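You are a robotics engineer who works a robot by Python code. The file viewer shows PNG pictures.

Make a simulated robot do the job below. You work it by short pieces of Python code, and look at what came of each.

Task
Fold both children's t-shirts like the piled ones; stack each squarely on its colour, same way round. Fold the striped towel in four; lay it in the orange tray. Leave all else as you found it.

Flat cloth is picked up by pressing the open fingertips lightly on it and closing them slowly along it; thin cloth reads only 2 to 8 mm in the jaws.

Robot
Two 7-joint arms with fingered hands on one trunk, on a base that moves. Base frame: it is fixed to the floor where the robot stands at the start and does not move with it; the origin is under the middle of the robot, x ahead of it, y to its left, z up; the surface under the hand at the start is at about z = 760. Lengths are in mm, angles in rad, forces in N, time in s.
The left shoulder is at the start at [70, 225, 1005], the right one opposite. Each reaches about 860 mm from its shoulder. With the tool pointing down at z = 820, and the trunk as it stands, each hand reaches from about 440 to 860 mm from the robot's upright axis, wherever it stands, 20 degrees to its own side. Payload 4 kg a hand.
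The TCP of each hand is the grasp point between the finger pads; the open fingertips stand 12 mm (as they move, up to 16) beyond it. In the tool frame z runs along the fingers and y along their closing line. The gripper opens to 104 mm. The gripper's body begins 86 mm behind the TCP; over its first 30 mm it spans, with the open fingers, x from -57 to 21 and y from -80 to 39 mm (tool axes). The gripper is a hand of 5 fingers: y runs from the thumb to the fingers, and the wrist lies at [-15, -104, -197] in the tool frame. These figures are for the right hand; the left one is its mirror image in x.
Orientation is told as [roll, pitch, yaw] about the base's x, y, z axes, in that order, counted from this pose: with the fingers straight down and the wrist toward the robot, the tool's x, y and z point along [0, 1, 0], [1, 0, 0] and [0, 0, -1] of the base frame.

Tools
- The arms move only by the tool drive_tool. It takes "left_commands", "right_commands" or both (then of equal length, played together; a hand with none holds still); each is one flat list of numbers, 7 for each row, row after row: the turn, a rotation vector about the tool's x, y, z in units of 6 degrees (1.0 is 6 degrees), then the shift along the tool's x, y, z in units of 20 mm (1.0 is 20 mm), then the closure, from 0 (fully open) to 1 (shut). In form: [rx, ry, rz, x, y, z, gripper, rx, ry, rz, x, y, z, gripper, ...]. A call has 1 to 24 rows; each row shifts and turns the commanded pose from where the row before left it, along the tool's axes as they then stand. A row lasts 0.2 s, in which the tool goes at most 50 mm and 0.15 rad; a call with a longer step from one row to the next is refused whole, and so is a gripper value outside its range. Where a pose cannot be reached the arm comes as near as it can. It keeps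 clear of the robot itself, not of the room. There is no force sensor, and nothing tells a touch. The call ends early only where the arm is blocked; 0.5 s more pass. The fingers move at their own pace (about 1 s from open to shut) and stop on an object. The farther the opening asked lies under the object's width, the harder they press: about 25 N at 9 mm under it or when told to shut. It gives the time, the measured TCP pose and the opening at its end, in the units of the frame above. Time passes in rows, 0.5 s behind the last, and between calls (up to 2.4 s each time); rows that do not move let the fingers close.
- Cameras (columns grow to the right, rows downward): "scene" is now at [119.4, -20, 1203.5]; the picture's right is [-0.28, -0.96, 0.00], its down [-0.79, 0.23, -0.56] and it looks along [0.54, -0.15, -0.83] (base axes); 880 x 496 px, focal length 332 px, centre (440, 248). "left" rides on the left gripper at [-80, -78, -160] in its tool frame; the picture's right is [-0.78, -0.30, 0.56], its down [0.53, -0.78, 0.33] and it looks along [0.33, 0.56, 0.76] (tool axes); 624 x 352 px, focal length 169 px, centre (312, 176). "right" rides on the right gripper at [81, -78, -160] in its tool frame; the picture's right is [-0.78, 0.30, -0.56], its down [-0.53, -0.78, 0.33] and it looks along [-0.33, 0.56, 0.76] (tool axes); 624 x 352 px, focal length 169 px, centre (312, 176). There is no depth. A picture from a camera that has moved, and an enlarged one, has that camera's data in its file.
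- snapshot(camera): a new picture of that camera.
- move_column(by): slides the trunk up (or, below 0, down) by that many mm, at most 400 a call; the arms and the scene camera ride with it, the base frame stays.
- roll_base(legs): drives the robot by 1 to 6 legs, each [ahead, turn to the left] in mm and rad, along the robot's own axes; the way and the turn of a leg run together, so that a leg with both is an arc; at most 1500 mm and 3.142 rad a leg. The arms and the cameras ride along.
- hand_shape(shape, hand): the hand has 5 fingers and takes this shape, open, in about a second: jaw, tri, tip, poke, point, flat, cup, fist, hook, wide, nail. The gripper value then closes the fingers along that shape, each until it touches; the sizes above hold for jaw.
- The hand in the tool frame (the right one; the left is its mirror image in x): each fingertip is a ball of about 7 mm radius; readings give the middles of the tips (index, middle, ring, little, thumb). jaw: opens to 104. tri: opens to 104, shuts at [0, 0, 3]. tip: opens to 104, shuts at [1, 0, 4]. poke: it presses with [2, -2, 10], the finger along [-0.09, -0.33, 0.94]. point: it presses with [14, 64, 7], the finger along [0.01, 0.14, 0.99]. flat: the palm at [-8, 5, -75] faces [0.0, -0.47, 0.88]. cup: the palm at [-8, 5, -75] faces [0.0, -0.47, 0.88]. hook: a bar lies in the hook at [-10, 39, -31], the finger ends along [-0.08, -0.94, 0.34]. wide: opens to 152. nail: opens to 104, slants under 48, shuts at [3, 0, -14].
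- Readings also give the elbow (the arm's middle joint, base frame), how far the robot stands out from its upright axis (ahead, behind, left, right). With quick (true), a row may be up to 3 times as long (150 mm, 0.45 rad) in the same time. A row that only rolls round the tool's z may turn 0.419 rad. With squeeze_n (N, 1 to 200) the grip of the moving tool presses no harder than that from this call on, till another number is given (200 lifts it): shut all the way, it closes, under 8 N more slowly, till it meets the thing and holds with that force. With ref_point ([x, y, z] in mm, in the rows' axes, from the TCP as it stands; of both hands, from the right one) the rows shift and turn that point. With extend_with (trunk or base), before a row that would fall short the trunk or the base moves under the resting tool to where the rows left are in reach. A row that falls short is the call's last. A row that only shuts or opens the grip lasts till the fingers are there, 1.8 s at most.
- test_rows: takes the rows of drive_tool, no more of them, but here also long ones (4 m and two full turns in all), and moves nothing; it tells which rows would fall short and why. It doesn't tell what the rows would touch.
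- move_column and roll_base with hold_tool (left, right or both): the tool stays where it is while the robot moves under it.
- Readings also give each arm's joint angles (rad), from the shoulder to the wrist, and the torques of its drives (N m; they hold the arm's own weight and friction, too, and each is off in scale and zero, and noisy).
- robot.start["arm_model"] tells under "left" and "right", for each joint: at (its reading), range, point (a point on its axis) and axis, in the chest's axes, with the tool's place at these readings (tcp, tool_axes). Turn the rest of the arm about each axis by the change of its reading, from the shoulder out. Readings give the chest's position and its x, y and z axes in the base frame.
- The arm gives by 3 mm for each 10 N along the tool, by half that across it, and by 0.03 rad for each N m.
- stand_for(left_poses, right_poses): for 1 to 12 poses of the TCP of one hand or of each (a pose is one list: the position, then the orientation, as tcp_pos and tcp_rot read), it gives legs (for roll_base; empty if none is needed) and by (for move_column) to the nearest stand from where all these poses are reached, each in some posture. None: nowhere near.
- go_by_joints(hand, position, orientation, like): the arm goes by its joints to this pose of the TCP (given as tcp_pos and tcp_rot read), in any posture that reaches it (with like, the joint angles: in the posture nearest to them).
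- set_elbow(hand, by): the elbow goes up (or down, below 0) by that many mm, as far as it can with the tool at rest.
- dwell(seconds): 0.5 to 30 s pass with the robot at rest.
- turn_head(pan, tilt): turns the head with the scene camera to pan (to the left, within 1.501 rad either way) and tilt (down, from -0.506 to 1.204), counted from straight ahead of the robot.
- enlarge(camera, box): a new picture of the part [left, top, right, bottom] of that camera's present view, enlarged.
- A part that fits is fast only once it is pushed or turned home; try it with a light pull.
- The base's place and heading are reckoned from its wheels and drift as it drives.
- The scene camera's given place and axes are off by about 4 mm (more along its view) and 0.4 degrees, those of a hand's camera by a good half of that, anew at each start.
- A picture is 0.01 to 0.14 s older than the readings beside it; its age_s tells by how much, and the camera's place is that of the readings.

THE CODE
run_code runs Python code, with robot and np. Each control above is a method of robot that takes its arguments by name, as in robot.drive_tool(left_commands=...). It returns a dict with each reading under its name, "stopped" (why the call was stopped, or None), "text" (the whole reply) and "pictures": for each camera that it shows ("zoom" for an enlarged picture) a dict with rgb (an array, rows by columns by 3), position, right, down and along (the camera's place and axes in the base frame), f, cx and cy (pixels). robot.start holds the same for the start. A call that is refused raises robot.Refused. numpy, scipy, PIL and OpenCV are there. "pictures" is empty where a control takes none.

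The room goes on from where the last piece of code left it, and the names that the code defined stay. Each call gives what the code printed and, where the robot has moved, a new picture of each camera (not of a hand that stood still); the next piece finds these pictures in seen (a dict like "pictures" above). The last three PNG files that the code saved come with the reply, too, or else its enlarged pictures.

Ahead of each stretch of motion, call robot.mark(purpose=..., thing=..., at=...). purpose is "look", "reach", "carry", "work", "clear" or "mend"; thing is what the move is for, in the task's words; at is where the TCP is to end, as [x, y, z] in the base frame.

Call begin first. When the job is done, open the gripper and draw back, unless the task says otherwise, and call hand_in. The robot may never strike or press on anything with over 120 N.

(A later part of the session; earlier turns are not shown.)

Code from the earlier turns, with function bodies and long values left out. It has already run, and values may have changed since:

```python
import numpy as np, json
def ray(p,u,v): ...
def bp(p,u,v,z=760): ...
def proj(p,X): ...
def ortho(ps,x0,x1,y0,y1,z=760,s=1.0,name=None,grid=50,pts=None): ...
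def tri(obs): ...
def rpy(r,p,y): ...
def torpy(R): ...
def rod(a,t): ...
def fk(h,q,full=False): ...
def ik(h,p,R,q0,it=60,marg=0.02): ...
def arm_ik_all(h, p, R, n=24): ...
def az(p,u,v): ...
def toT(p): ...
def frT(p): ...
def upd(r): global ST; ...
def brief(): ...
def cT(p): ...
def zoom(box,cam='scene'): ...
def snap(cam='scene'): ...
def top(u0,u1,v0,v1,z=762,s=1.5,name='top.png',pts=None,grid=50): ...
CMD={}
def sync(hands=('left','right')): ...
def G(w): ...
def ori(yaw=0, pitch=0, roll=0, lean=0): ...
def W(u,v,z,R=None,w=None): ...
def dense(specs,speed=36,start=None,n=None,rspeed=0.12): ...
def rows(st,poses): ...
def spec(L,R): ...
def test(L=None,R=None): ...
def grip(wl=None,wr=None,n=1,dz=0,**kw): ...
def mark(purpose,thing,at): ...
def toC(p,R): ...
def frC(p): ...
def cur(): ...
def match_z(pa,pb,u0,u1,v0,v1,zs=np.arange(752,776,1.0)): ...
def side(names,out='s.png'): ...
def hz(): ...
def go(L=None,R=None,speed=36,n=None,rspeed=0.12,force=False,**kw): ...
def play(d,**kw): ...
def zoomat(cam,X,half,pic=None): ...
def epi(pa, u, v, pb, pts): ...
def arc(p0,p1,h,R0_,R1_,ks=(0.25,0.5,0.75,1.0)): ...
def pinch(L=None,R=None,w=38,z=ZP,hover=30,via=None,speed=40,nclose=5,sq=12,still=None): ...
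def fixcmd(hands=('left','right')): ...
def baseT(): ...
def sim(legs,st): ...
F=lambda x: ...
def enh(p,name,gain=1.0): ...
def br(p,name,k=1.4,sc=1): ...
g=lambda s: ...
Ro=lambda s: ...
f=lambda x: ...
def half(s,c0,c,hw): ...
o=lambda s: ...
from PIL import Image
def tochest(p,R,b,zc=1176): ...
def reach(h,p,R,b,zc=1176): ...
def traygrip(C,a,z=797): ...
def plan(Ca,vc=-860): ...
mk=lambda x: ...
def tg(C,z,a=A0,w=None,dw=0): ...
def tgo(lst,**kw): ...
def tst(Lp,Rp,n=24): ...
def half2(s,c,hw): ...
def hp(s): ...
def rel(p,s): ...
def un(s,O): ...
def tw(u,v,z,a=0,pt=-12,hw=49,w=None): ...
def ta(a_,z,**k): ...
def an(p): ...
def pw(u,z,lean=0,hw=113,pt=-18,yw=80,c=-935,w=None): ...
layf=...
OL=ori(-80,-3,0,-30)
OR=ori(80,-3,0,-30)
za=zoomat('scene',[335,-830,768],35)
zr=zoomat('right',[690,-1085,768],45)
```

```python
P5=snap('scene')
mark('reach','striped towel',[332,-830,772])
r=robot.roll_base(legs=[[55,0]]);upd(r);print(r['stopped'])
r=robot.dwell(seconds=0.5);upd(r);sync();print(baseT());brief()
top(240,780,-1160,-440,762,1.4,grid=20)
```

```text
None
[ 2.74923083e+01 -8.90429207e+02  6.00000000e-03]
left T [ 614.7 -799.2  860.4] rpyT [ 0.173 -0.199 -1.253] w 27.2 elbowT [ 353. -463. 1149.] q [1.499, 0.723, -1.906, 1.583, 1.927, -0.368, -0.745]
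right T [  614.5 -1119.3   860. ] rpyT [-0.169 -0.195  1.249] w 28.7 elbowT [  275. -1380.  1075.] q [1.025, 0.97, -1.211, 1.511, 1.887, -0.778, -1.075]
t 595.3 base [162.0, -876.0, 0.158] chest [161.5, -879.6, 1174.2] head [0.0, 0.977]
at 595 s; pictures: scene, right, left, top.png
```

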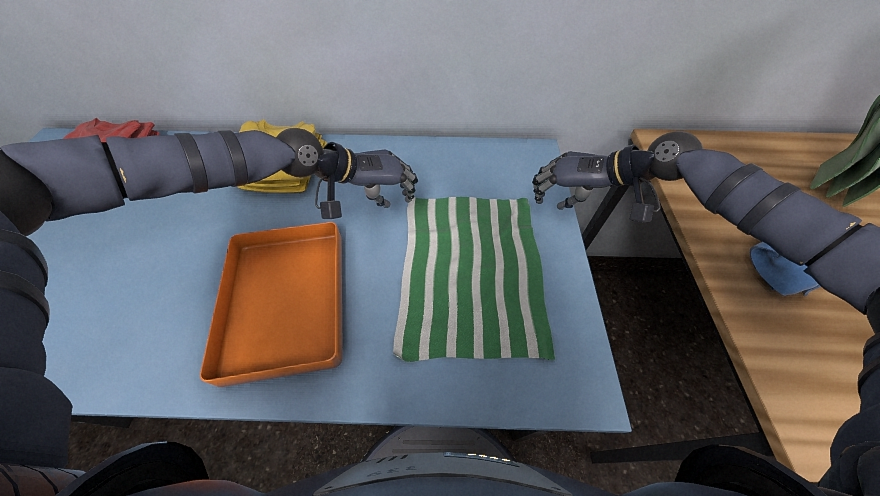

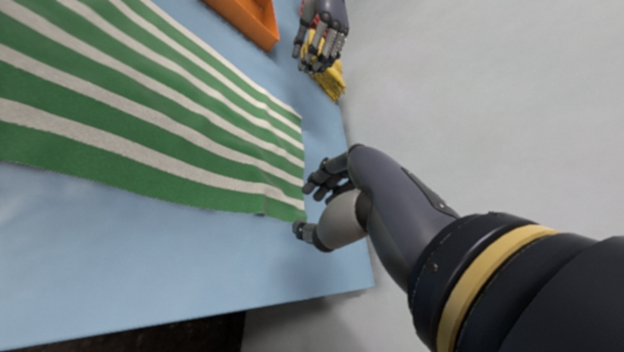

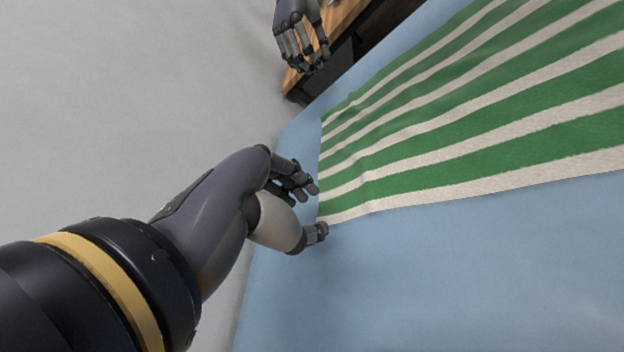

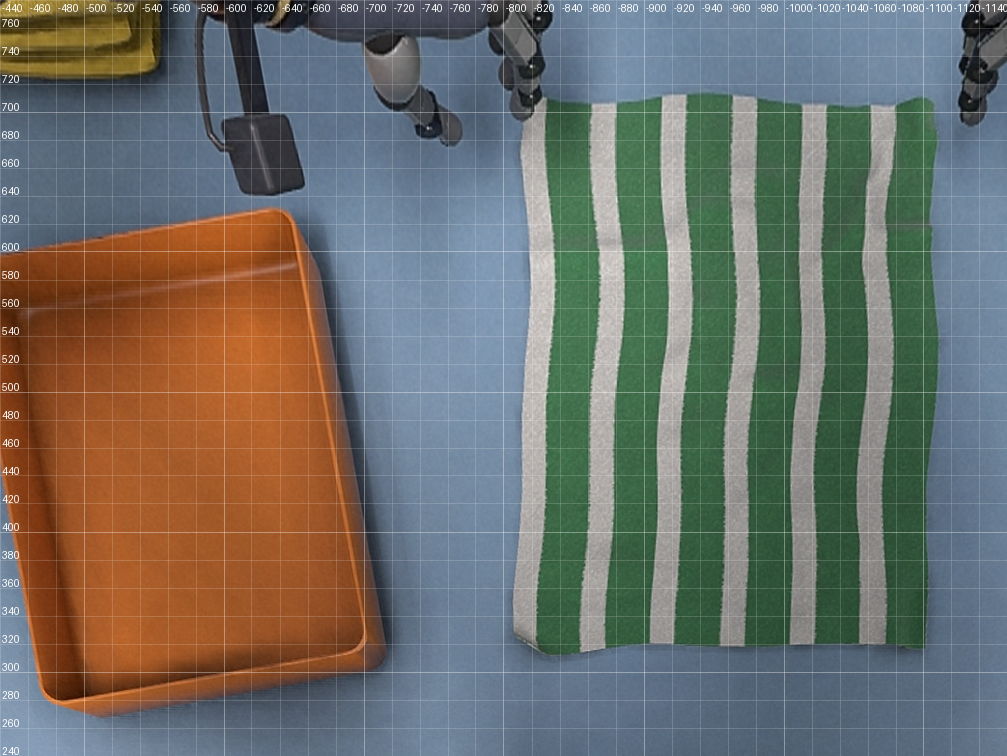

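```python
def ew(u,z,pt=0,vl=-834,vr=-1078,yw=20,w=None,du=0): return W(u-du,vl,z,ori(-yw,pt),w),W(u+du,vr,z,ori(yw,pt),w)
pp=[ew(430,850,-3,w=34),ew(331,798,-3,du=3),ew(331,770,-3,du=3),ew(345,770,-3,du=3,w=0),ew(362,815,0),ew(420,890,0),ew(510,922,0,-837,-1080),ew(600,885,5,-840,-1083),ew(660,818,12,-841,-1084),ew(686,781,16,-841,-1084),ew(720,786,12,-841,-1084)]
tst([x[0] for x in pp],[x[1] for x in pp])
```

```text
26 right hand would fall short: row 8, 9, 12, 13 (row 8: joint 4 at its end (1 is at the shoulder); short by 32.0 mm and 0.0 rad; another posture of the arm reaches the last pose; with extend_with the robot looks for a place from which the rows are in reach)
left
at 595 s; pictures: scene
```

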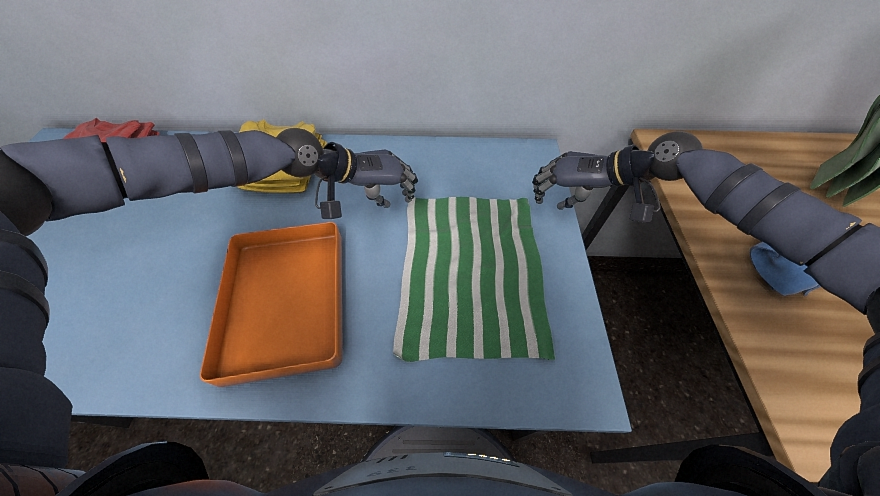

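```python
def ew(u,z,pt=0,vl=-834,vr=-1074,yw=(25,38),w=None,du=0): return W(u-du,vl,z,ori(-yw[0],pt),w),W(u+du,vr,z,ori(yw[1],pt),w)
pp=[ew(430,825,-2,w=34),ew(331,792,-2,du=2),ew(331,770,-2,du=2),ew(343,770,-2,du=2,w=0),ew(366,808,3),ew(428,885,6),ew(510,920,6,-837,-1076),ew(600,885,8,-840,-1078),ew(660,818,12,-841,-1078),ew(686,781,16,-841,-1078),ew(720,786,12,-841,-1078)]
tst([x[0] for x in pp],[x[1] for x in pp])
```

```text
25 every row is in reach
left
at 595 s; pictures: scene
```

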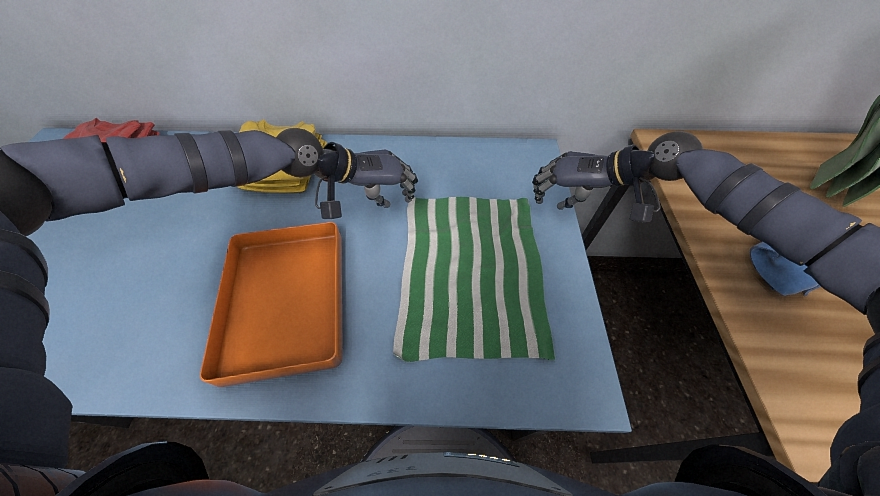

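```python
OL=ori(-25,-2);OR=ori(38,-2)
mark('reach','striped towel',[328,-832,770])
go(L=[W(430,-828,825,OL,34),W(330,-832,792)],R=[W(430,-1080,825,OR,34),W(331,-1076,792)],speed=38)
brief();fixcmd()
pinch(L=(328,-832,OL),R=(329,-1076,OR),z=770,w=34,hover=12,sq=15,nclose=7,still={'left':'fingers','right':'fingers'})
brief()
mark('work','striped towel',[686,-841,781])
l=CMD['left']['p'].copy();r_=CMD['right']['p'].copy()
go(L=[W(366,l[1]+1,808,ori(-25,3))],R=[W(367,r_[1]-2,808,ori(38,3))],speed=16)
brief();hz()
```

```text
rows 11 err {'left': array([-1.1, -0.6,  0.8]), 'right': array([-0.4, -0.3,  0.6])} w {'left': 31.2, 'right': 33.2}
left T [ 328.9 -832.6  792.8] rpyT [-0.004 -0.037 -0.438] w 31.2 elbowT [ 309. -471. 1017.] q [0.963, 0.693, -1.899, 2.449, 0.04, -1.431, 1.487]
right T [  330.6 -1076.3   792.6] rpyT [-0.003 -0.035  0.663] w 33.2 elbowT [  152. -1433.  1086.] q [0.497, 1.314, -1.368, 2.48, 0.188, -0.78, 0.894]
t 598.1 base [162.0, -876.0, 0.158] chest [161.6, -879.5, 1174.4] head [0.0, 0.977]
rows 11 err {'left': array([0.6, 0.5, 0.3]), 'right': array([-0.1,  0.4,  0.4])} w {'left': 9.7, 'right': 9.9}
left T [ 341.2 -837.4  770.8] rpyT [-0.004 -0.037 -0.44 ] w 9.7 elbowT [ 311. -476. 1013.] q [0.958, 0.675, -1.913, 2.363, 0.03, -1.363, 1.497]
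right T [  340.  -1067.    770.9] rpyT [-0.002 -0.035  0.663] w 9.9 elbowT [  161. -1424.  1064.] q [0.483, 1.239, -1.374, 2.409, 0.166, -0.78, 0.888]
t 600.7 base [162.0, -876.0, 0.158] chest [161.1, -879.6, 1173.7] head [0.0, 0.977]
rows 4 err {'left': array([ 0.9,  0.1, -0.6]), 'right': array([-0.4,  0.1, -1.1])} w {'left': 2.7, 'right': 4.8}
left T [ 366.9 -836.8  807.4] rpyT [ 0.     0.051 -0.44 ] w 2.7 elbowT [ 331. -478. 1045.] q [1.087, 0.67, -1.801, 2.37, 0.337, -1.37, 1.408]
right T [  366.6 -1069.2   806.9] rpyT [0.003 0.049 0.663] w 4.8 elbowT [  188. -1421.  1077.] q [0.709, 1.216, -1.374, 2.421, 0.517, -0.911, 0.745]
t 602.0 base [162.0, -876.0, 0.158] chest [161.6, -879.7, 1174.9] head [0.0, 0.977]
at 603 s; pictures: scene, right, left, hz.png
```

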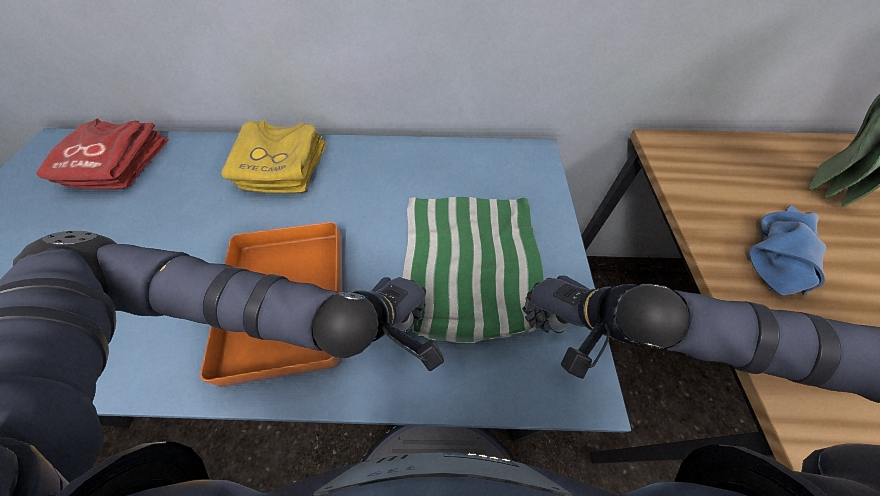

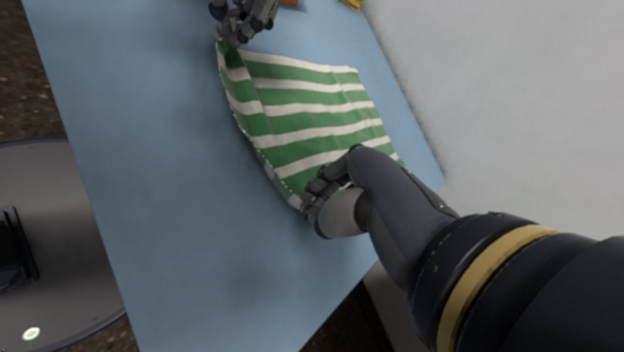

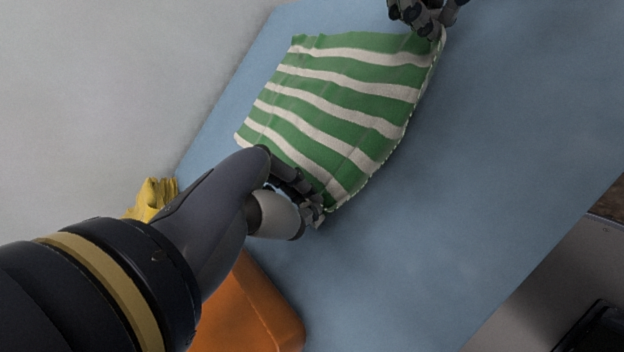

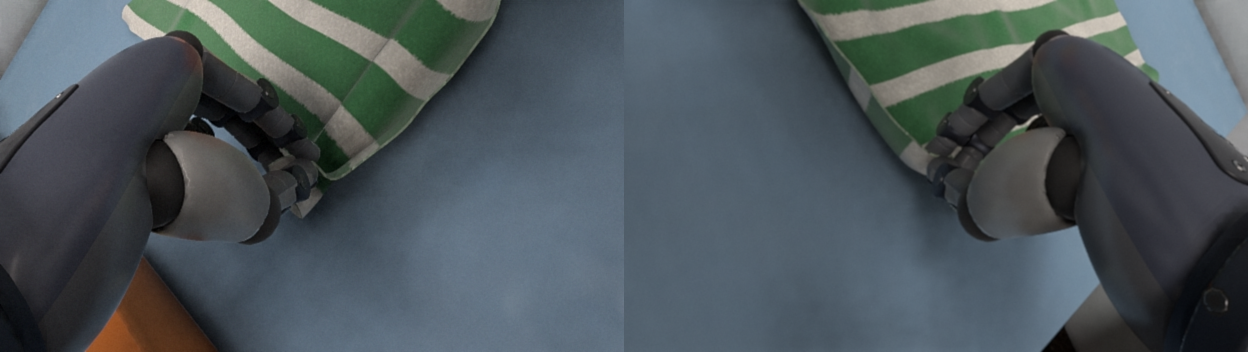

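```python
zl=zoomat('left',CMD['left']['p']+[0,0,-5],32);br(zl,'a.png',1.7,1)
zr=zoomat('right',CMD['right']['p']+[0,0,-5],32);br(zr,'b.png',1.7,1)
z1=zoomat('right',CMD['left']['p']+[0,-10,-5],45);z2=zoomat('left',CMD['right']['p']+[0,10,-5],45)
Image.fromarray(np.clip(np.vstack([z1['rgb'],z2['rgb']])*1.5,0,255).astype(np.uint8)).save('c.png')
```

```text
at 608 s; pictures: a.png, b.png, c.png
```

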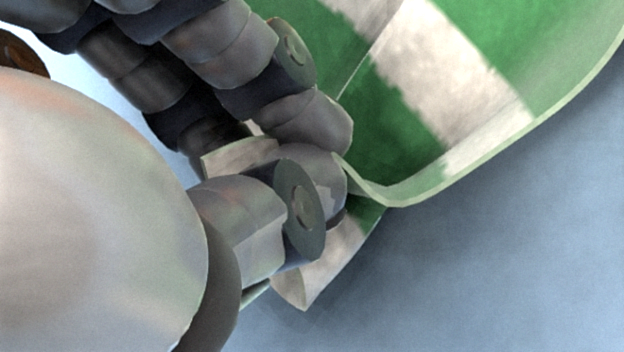

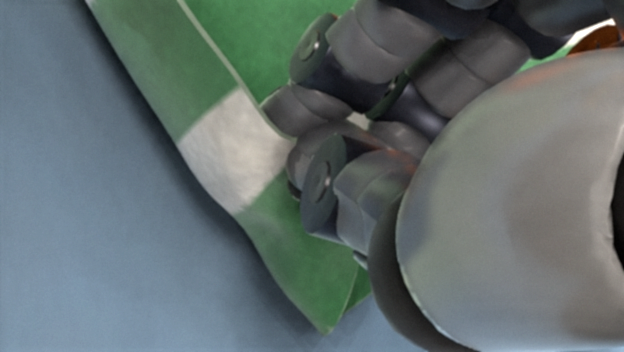

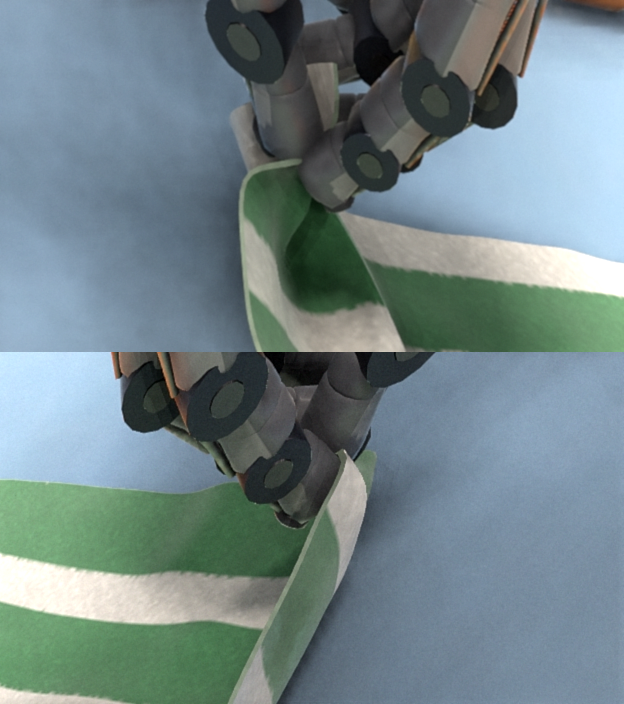

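```python
pp=[ew(428,880,6,-837,-1072,(22,32)),ew(510,912,6,-838,-1075,(18,22)),ew(595,882,8,-840,-1077,(15,16)),ew(655,818,12,-841,-1078,(14,14))]
tgo(pp,speed=24)
brief();hz();top(440,780,-1160,-760,762,1.9,grid=20)
```

```text
rows 17 err {'left': array([ 0.1,  0.3, -1.1]), 'right': array([ 0.1,  0.1, -1. ])} w {'left': 0.9, 'right': 0.0}
left T [ 655.1 -840.7  816.9] rpyT [-0.003  0.21  -0.248] w 0.9 elbowT [ 400. -578. 1084.] q [1.283, 0.333, -1.55, 1.25, 1.031, -1.086, 0.777]
right T [  655.1 -1077.9   817. ] rpyT [-0.002  0.209  0.248] w 0.0 elbowT [  350. -1292.  1051.] q [1.091, 0.614, -1.236, 1.368, 0.979, -1.145, 0.499]
t 614.4 base [162.0, -876.0, 0.158] chest [161.7, -879.6, 1174.1] head [0.0, 0.977]
at 616 s; pictures: scene, right, left, hz.png, top.png
```

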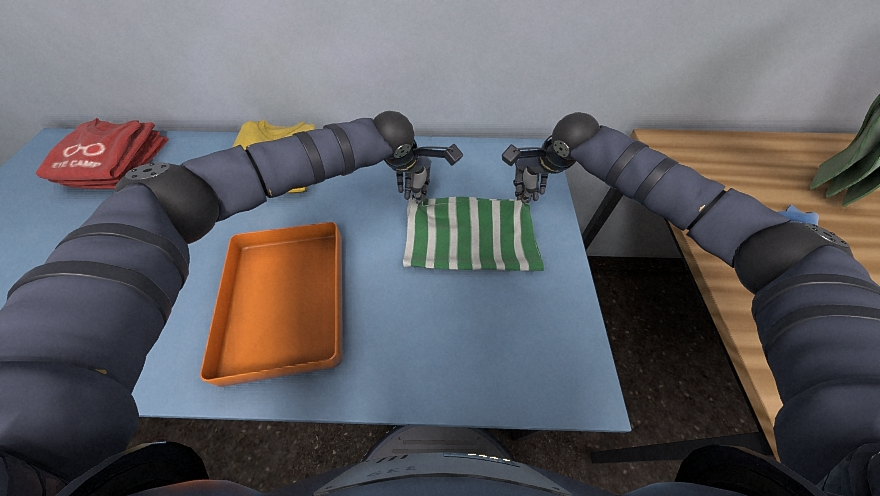

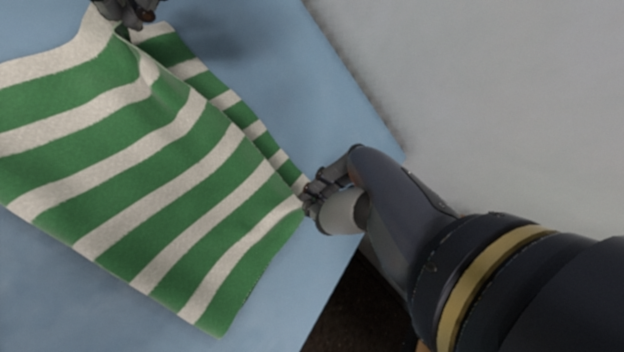

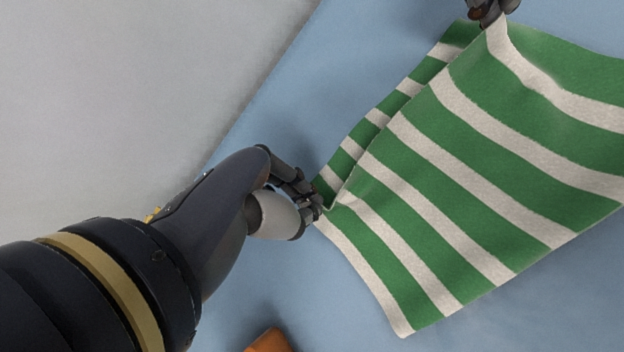

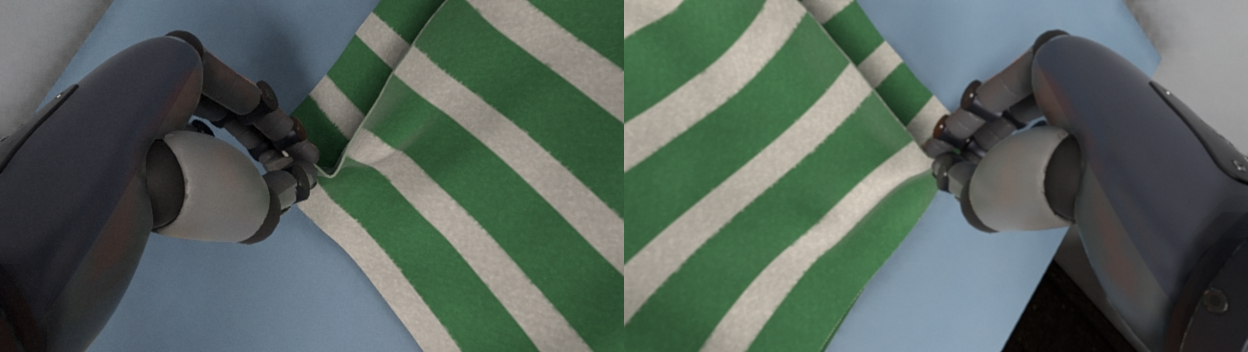

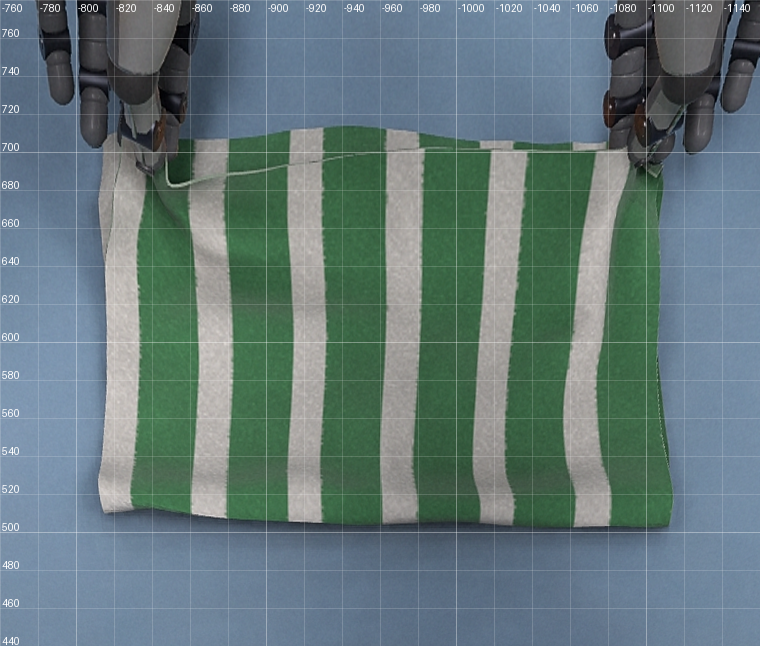

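```python
tgo([ew(673,798,15,-841,-1078,(14,14),du=-2),ew(686,781,18,-841,-1078,(14,14),du=-2)],speed=12)
brief();hz();Image.open('hz.png').save('a.png')
mark('clear','striped towel',[722,-841,800])
tgo([ew(690,783,16,-841,-1078,(14,14),w=20,du=-2),ew(708,781,8,-841,-1078,(14,14),du=-2),ew(726,781,2,-841,-1078,(14,14),du=-2),ew(728,810,0,-841,-1082,(18,20),du=-2),ew(690,850,-5,-850,-1105,(35,45),w=30)],speed=16)
brief();top(440,780,-1160,-760,763,1.9,grid=20)
```

```text
rows 6 err {'left': array([-0.2, -0.3, -1. ]), 'right': array([ 0.2, -0.2, -0.5])} w {'left': 0.9, 'right': 0.0}
left T [ 687.8 -841.3  780. ] rpyT [-0.002  0.311 -0.246] w 0.9 elbowT [ 409. -640. 1072.] q [1.253, 0.141, -1.536, 0.815, 1.185, -1.051, 0.503]
right T [  684.2 -1078.2   780.5] rpyT [-0.002  0.311  0.248] w 0.0 elbowT [  376. -1241.  1045.] q [1.114, 0.443, -1.241, 1.012, 1.058, -1.133, 0.311]
t 620.5 base [162.0, -876.0, 0.158] chest [161.6, -879.7, 1174.2] head [0.0, 0.977]
rows 10 err {'left': array([ 1. ,  0.6, -1.2]), 'right': array([ 0.5,  0.2, -0.3])} w {'left': 31.5, 'right': 28.7}
left T [ 691.  -849.4  848.8] rpyT [ 0.002 -0.085 -0.613] w 31.5 elbowT [ 390. -544. 1089.] q [1.292, 0.44, -1.548, 1.309, 1.077, -0.719, 0.408]
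right T [  690.5 -1104.8   849.7] rpyT [-0.002 -0.087  0.783] w 28.7 elbowT [  329. -1321.  1052.] q [1.051, 0.719, -1.107, 1.26, 1.459, -0.862, -0.433]
t 623.9 base [162.0, -876.0, 0.158] chest [161.9, -879.5, 1173.5] head [0.0, 0.977]
at 624 s; pictures: scene, right, left, hz.png, a.png, top.png
```

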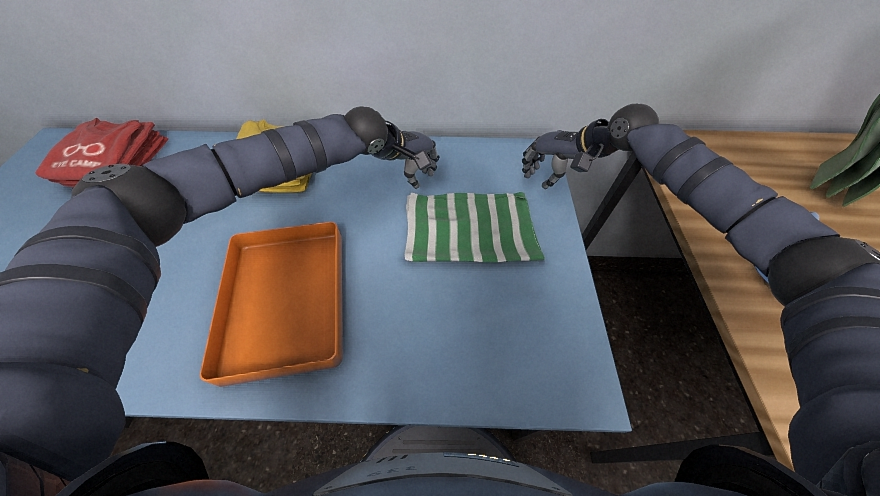

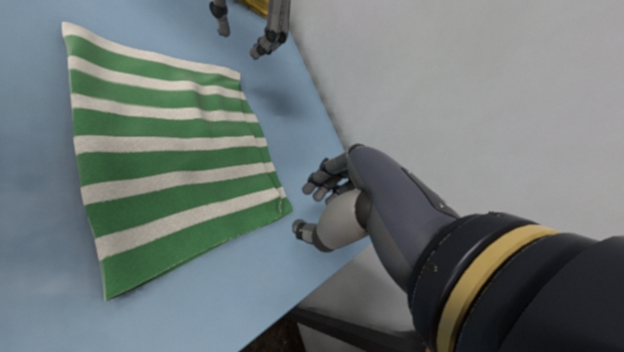

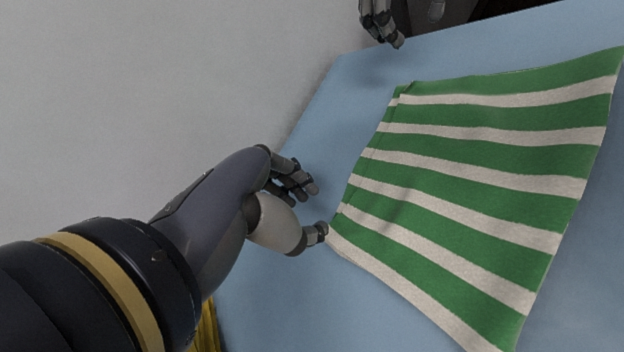

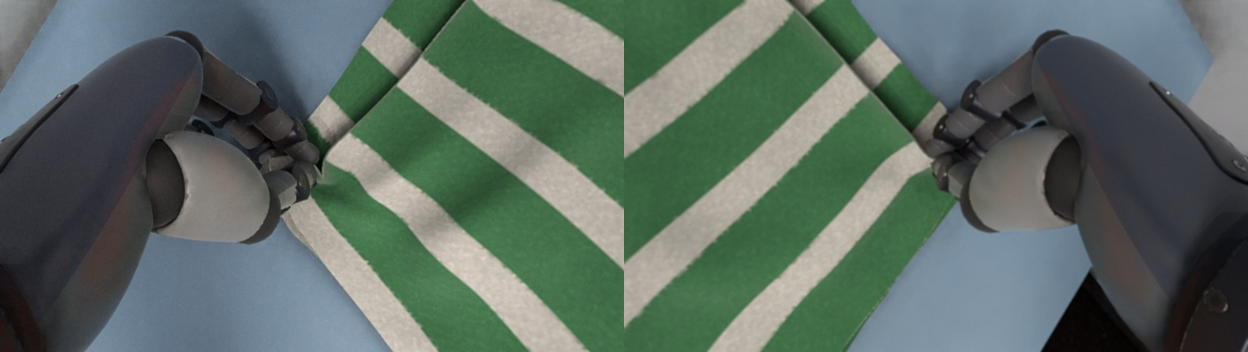

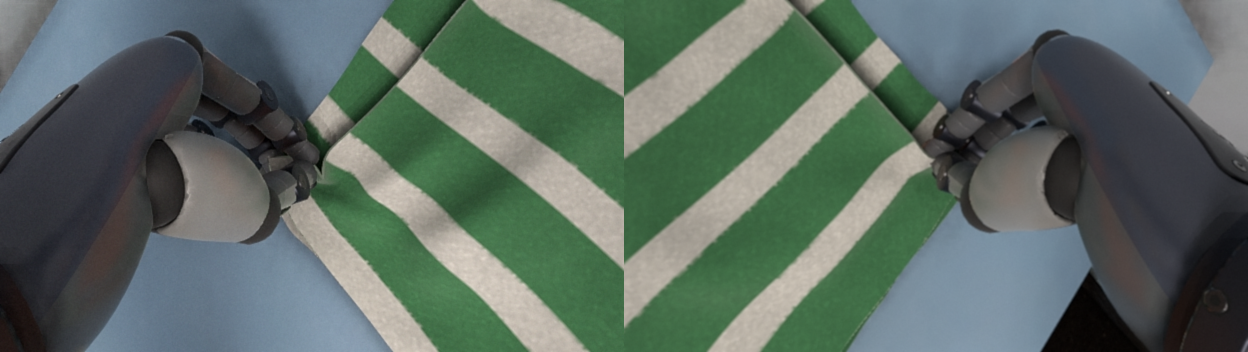

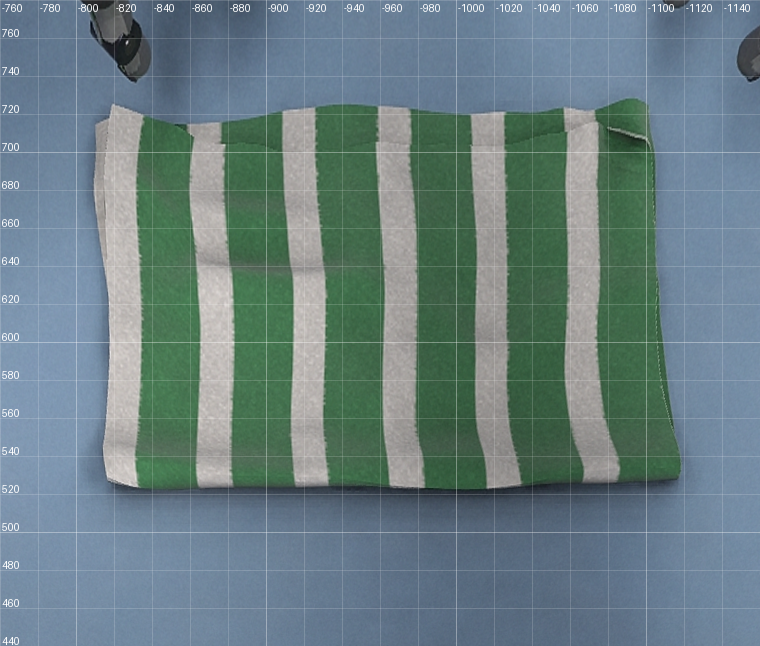

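```python
Lp=[W(590,-960,850,ori(-65,-4),38),W(543,-1098,800,ori(-88,-2)),W(543,-1098,770),W(543,-1079,770,w=0),W(542,-1062,808),W(541,-1025,850,ori(-88,-4,0,-4)),W(540,-965,874,ori(-88,-10,0,-10)),W(540,-900,852,ori(-88,-18,0,-14)),W(540,-860,810,ori(-88,-24,0,-16)),W(540,-838,786,ori(-88,-28,0,-16))]
Rp=[W(690,-1105,840,ori(70,-4,0,-6),38),W(688,-1087,800,ori(88,-4.5,0,-10)),W(688,-1087,771),W(688,-1071,771,w=0),W(688,-1054,808),W(688,-1020,850,ori(88,0,0,-12)),W(688,-962,874,ori(88,4,0,-16)),W(688,-898,852,ori(88,8,0,-20)),W(688,-858,810,ori(88,10,0,-23)),W(688,-836,786,ori(88,10,0,-25))]
tst(Lp,Rp)
tst(Lp[:4],Rp[:4])
za=zoomat('right',[690,-1095,768],35);br(za,'a.png',1.4,1)
zb=zoomat('right',[545,-1105,768],35);br(zb,'b.png',1.4,1)
```

```text
20 every row is in reach
left 
11 every row is in reach
left
at 624 s; pictures: scene, a.png, b.png
```

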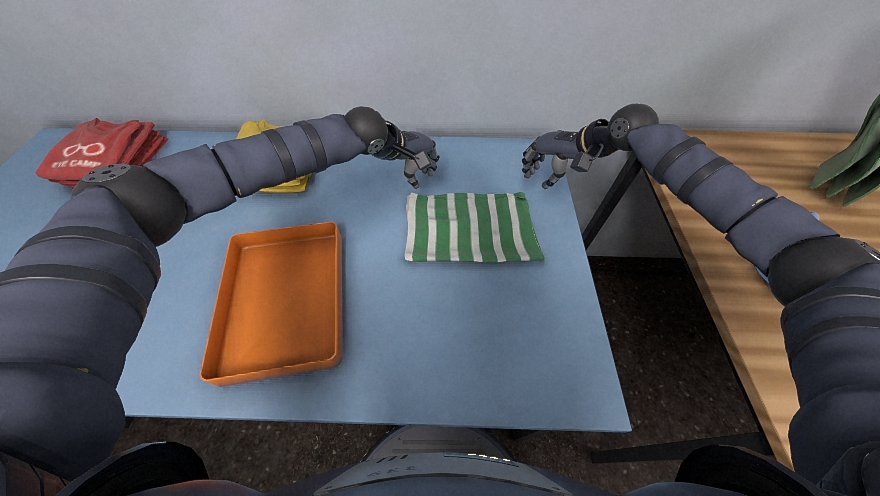

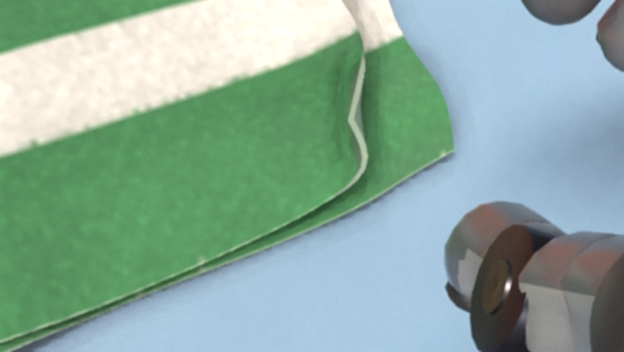

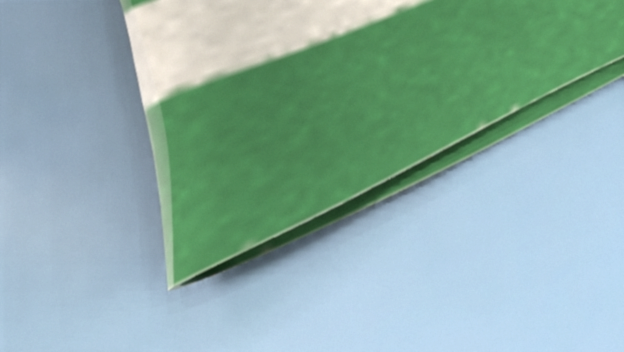

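```python
mark('reach','striped towel',[543,-1097,770])
OL=ori(-86,-2.5);OR=ori(88,-4.5,0,-10)
pinch(L=(545,-1096,OL,770.2),R=(686,-1086,OR,771),w=38,hover=28,via={'left':[W(585,-960,845,ori(-65,-4),38)],'right':[W(690,-1100,840,ori(70,-4,0,-6),38)]},sq=15,nclose=7,still={'left':'thumb','right':'fingers'})
brief();hz();Image.open('hz.png').save('a.png')
mark('work','striped towel',[540,-838,786])
go(L=[W(544,-1056,806)],R=[W(687,-1049,806)],speed=14)
brief()
zl=zoomat('left',CMD['left']['p']+[0,0,-8],36);br(zl,'b.png',1.6,1)
zr=zoomat('right',CMD['right']['p']+[0,0,-8],36);br(zr,'c.png',1.6,1)
```

```text
rows 20 err {'left': array([ 0.4, -1.6,  1.4]), 'right': array([-0.3,  0.7, -0.4])} w {'left': 13.9, 'right': 11.8}
left T [  544.1 -1078.6   770.8] rpyT [ 0.003 -0.047 -1.499] w 13.9 elbowT [ 393. -707. 1034.] q [1.127, -0.059, -1.559, 0.988, 1.56, -0.752, -0.618]
right T [  686.  -1069.4   771.9] rpyT [-0.176 -0.084  1.548] w 11.8 elbowT [  364. -1241.  1022.] q [1.016, 0.436, -1.012, 0.754, 1.756, -1.136, -1.602]
t 628.3 base [162.0, -876.0, 0.158] chest [161.2, -879.6, 1174.3] head [0.0, 0.977]
rows 5 err {'left': array([ 1.6,  0. , -1. ]), 'right': array([ 0.7,  0.2, -0.9])} w {'left': 6.8, 'right': 6.1}
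left T [  545.6 -1056.    805. ] rpyT [ 0.002 -0.042 -1.498] w 6.8 elbowT [ 403. -675. 1055.] q [1.203, 0.035, -1.571, 1.14, 1.567, -0.782, -0.531]
right T [  687.7 -1048.8   805.1] rpyT [-0.176 -0.084  1.548] w 6.1 elbowT [  368. -1249.  1035.] q [1.063, 0.463, -1.066, 0.867, 1.763, -1.126, -1.48]
t 629.8 base [162.0, -876.0, 0.158] chest [161.9, -879.7, 1173.9] head [0.0, 0.977]
at 630 s; pictures: scene, right, left, a.png, b.png, c.png
```

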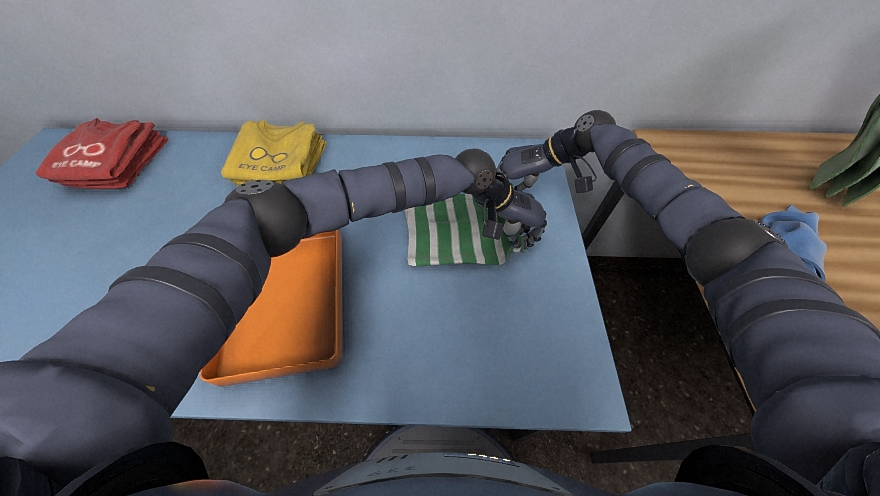

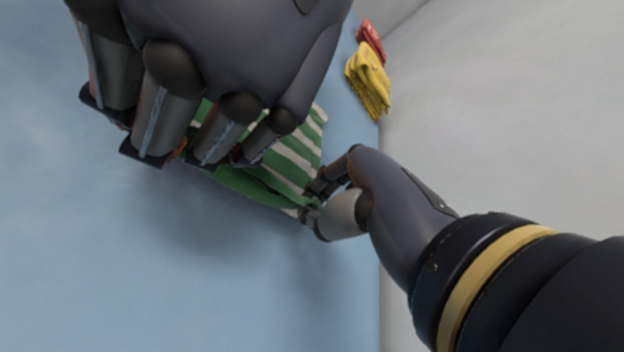

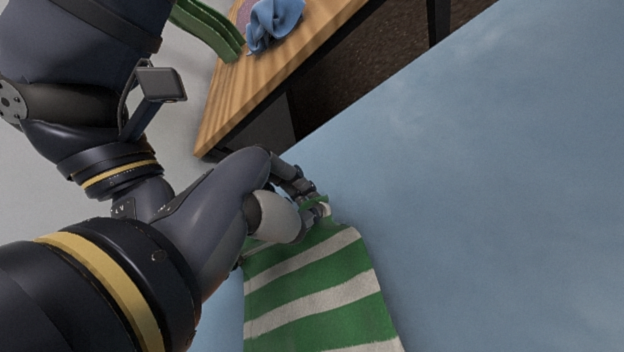

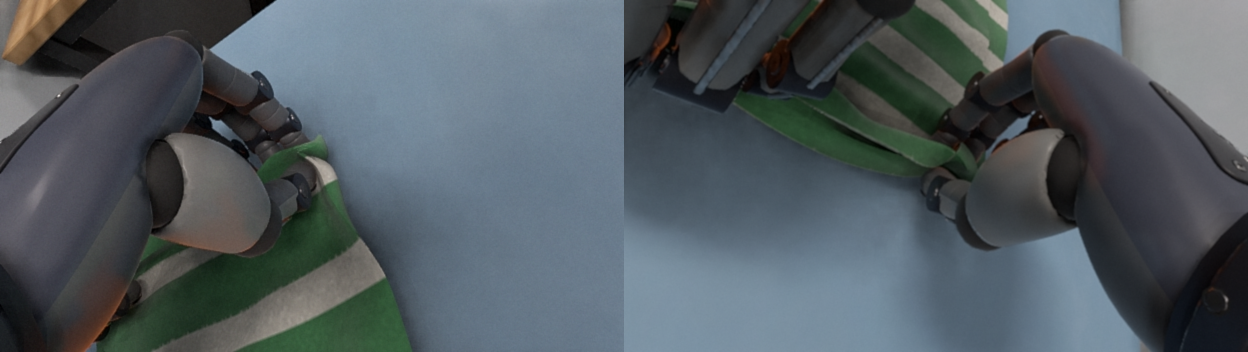

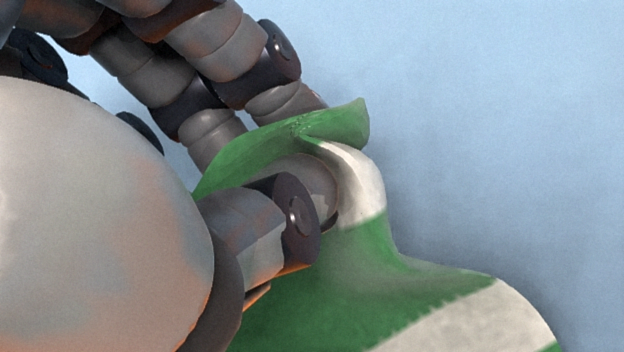

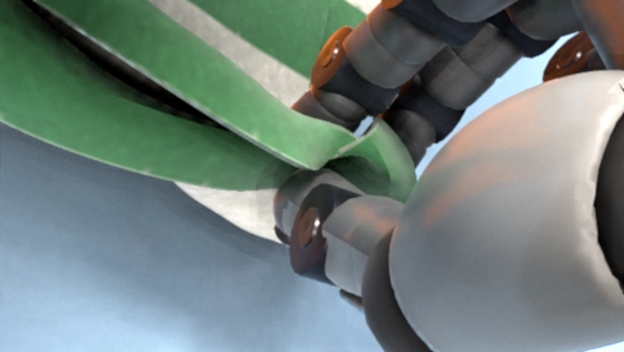

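```python
Lq=[W(542,-1022,850,ori(-87,-4,0,-4)),W(540,-965,870,ori(-88,-10,0,-10)),W(539,-908,848,ori(-88,-18,0,-14)),W(538,-872,812,ori(-88,-24,0,-16))]
Rq=[W(686,-1015,850,ori(88,0,0,-12)),W(684,-958,870,ori(88,4,0,-16)),W(683,-902,848,ori(88,8,0,-20)),W(682,-866,812,ori(88,10,0,-23))]
go(L=Lq,R=Rq,speed=20)
brief();hz();top(460,780,-1040,-740,763,2.6,grid=20)
```

```text
rows 13 err {'left': array([ 0.7,  0.5, -1. ]), 'right': array([ 0.1,  0.5, -0.7])} w {'left': 2.7, 'right': 5.5}
left T [ 538.7 -871.5  811. ] rpyT [ 0.3   -0.412 -1.651] w 2.7 elbowT [ 301. -472. 1005.] q [0.862, 0.689, -1.276, 1.609, 1.948, -0.574, -1.391]
right T [ 682.1 -865.5  811.3] rpyT [-0.401  0.147  1.473] w 5.5 elbowT [  399. -1159.  1044.] q [1.15, 0.187, -1.351, 1.082, 1.168, -0.876, -0.773]
t 633.0 base [162.0, -876.0, 0.158] chest [161.8, -879.6, 1174.1] head [0.0, 0.977]
at 633 s; pictures: scene, right, left, hz.png, top.png
```

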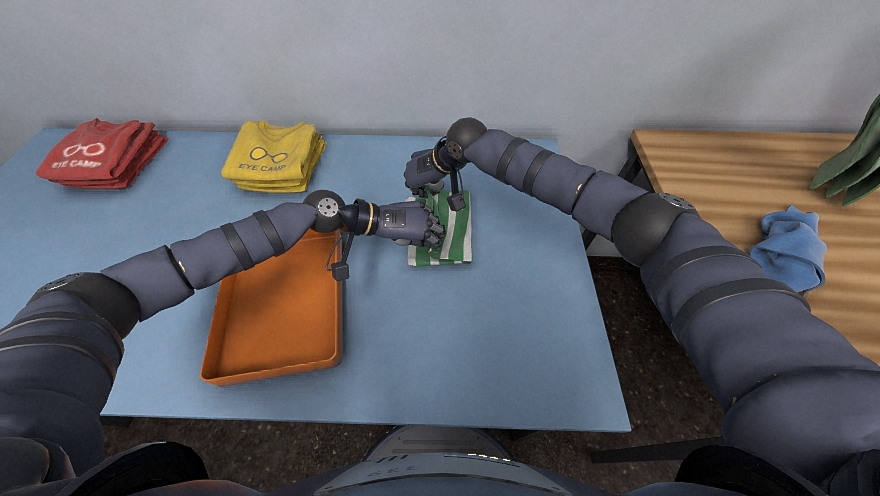

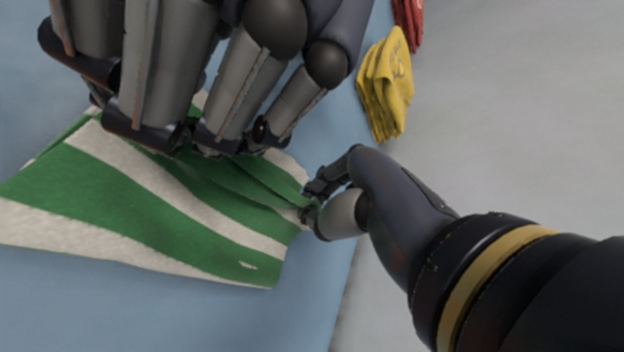

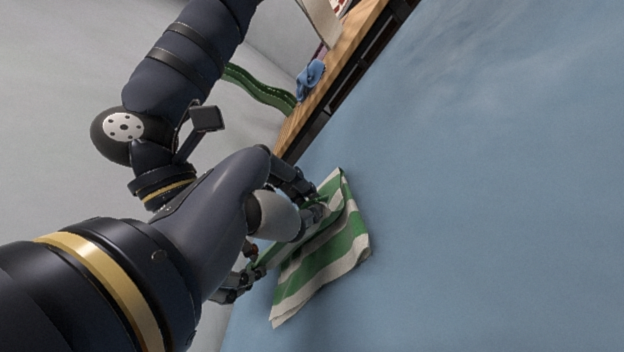

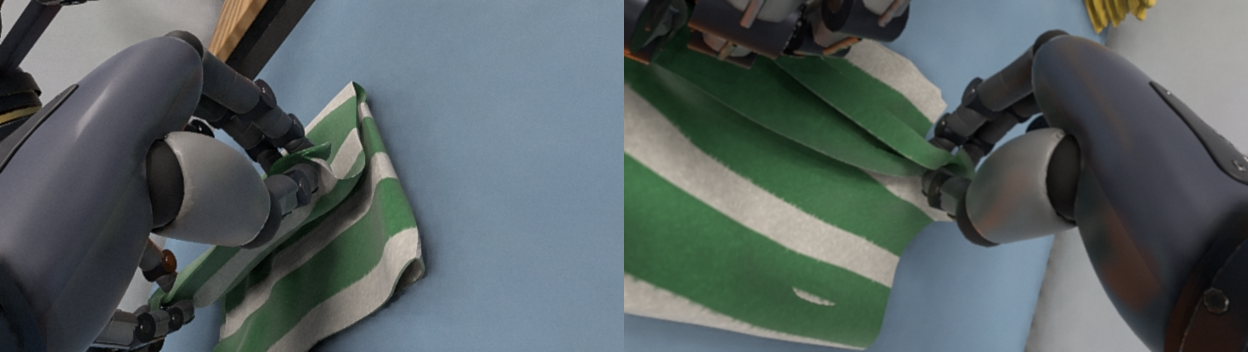

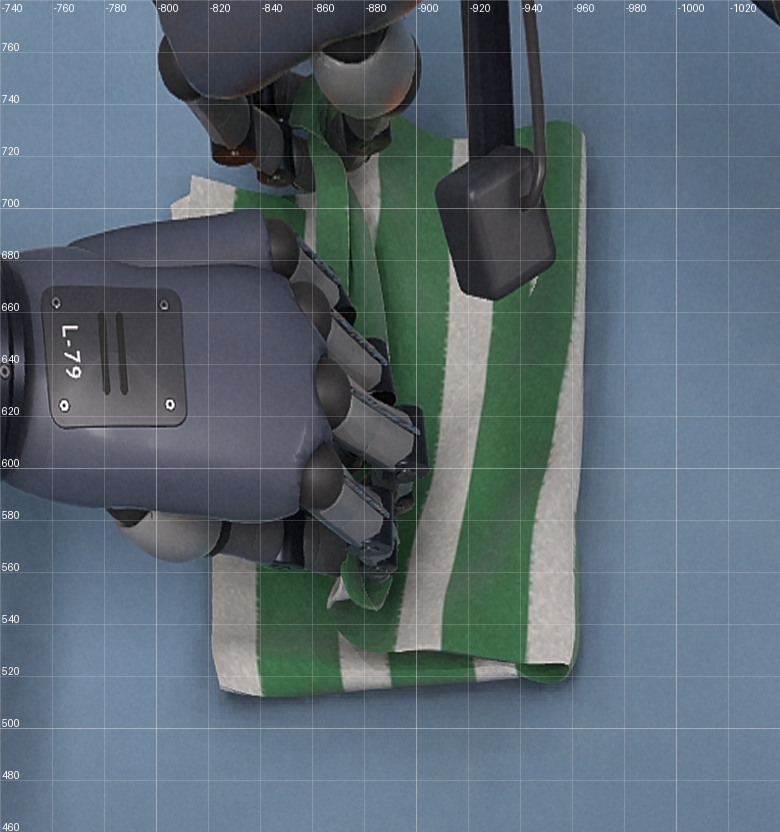

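```python
go(L=[W(534,-862,796,ori(-86,-26,0,-16)),W(532,-855,785,ori(-85,-26,0,-16))],R=[W(677,-854,796,ori(90,10,0,-24)),W(674,-845,784,ori(92,10,0,-25))],speed=10)
brief()
mark('clear','striped towel',[530,-790,830])
go(L=[W(532,-853,785,ori(-85,-18,0,-14),22),W(531,-836,781,ori(-85,-6,0,-12),22),W(530,-812,780),W(529,-792,784),W(515,-785,835,ori(-75,-8,0,-6),34)],
   R=[W(674,-843,783,ori(92,6,0,-25),20),W(673,-826,780,ori(92,0,0,-25),20),W(672,-802,779),W(671,-784,784),W(676,-810,850,ori(85,-5,0,-20),34)],speed=13)
go(L=[W(470,-790,860,ori(-50,-10),38)],R=[W(560,-1010,870,ori(50,-10),38)],speed=38)
brief();top(460,780,-1040,-740,765,2.6,grid=20)
zl=zoomat('left',[590,-880,768],85);br(zl,'a.png',1.4,1)
zr=zoomat('right',[600,-890,768],85);br(zr,'b.png',1.4,1)
```

```text
rows 5 err {'left': array([ 0.5,  0.5, -0.8]), 'right': array([-0.2,  0. , -0.5])} w {'left': 2.7, 'right': 5.5}
left T [ 532.5 -854.5  784.2] rpyT [ 0.307 -0.459 -1.623] w 2.7 elbowT [ 275. -467.  983.] q [0.73, 0.707, -1.187, 1.576, 2.032, -0.571, -1.559]
right T [ 673.8 -845.   783.5] rpyT [-0.438  0.173  1.525] w 5.5 elbowT [  395. -1141.  1032.] q [1.114, 0.133, -1.384, 1.038, 1.119, -0.827, -0.81]
t 634.4 base [162.0, -876.0, 0.158] chest [161.8, -879.5, 1174.1] head [0.0, 0.977]
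rows 13 err {'left': array([ 0.8, -0. , -0.5]), 'right': array([-0.1, -0.2,  0.1])} w {'left': 34.2, 'right': 34.4}
rows 8 err {'left': array([ 0.7,  0.8, -0.8]), 'right': array([ 0.3, -0.1, -0.8])} w {'left': 37.6, 'right': 37.8}
left T [ 470.7 -789.2  859.2] rpyT [-0.002 -0.171 -0.869] w 37.6 elbowT [ 259. -399. 1074.] q [1.011, 1.011, -1.422, 2.19, 0.801, -0.709, 0.473]
right T [  560.3 -1010.1   869.2] rpyT [ 0.004 -0.178  0.871] w 37.8 elbowT [  279. -1360.  1040.] q [0.895, 0.878, -1.117, 1.894, 1.108, -0.787, 0.061]
t 639.5 base [162.0, -876.0, 0.158] chest [161.8, -879.4, 1173.8] head [0.0, 0.977]
at 639 s; pictures: scene, right, left, top.png, a.png, b.png
```

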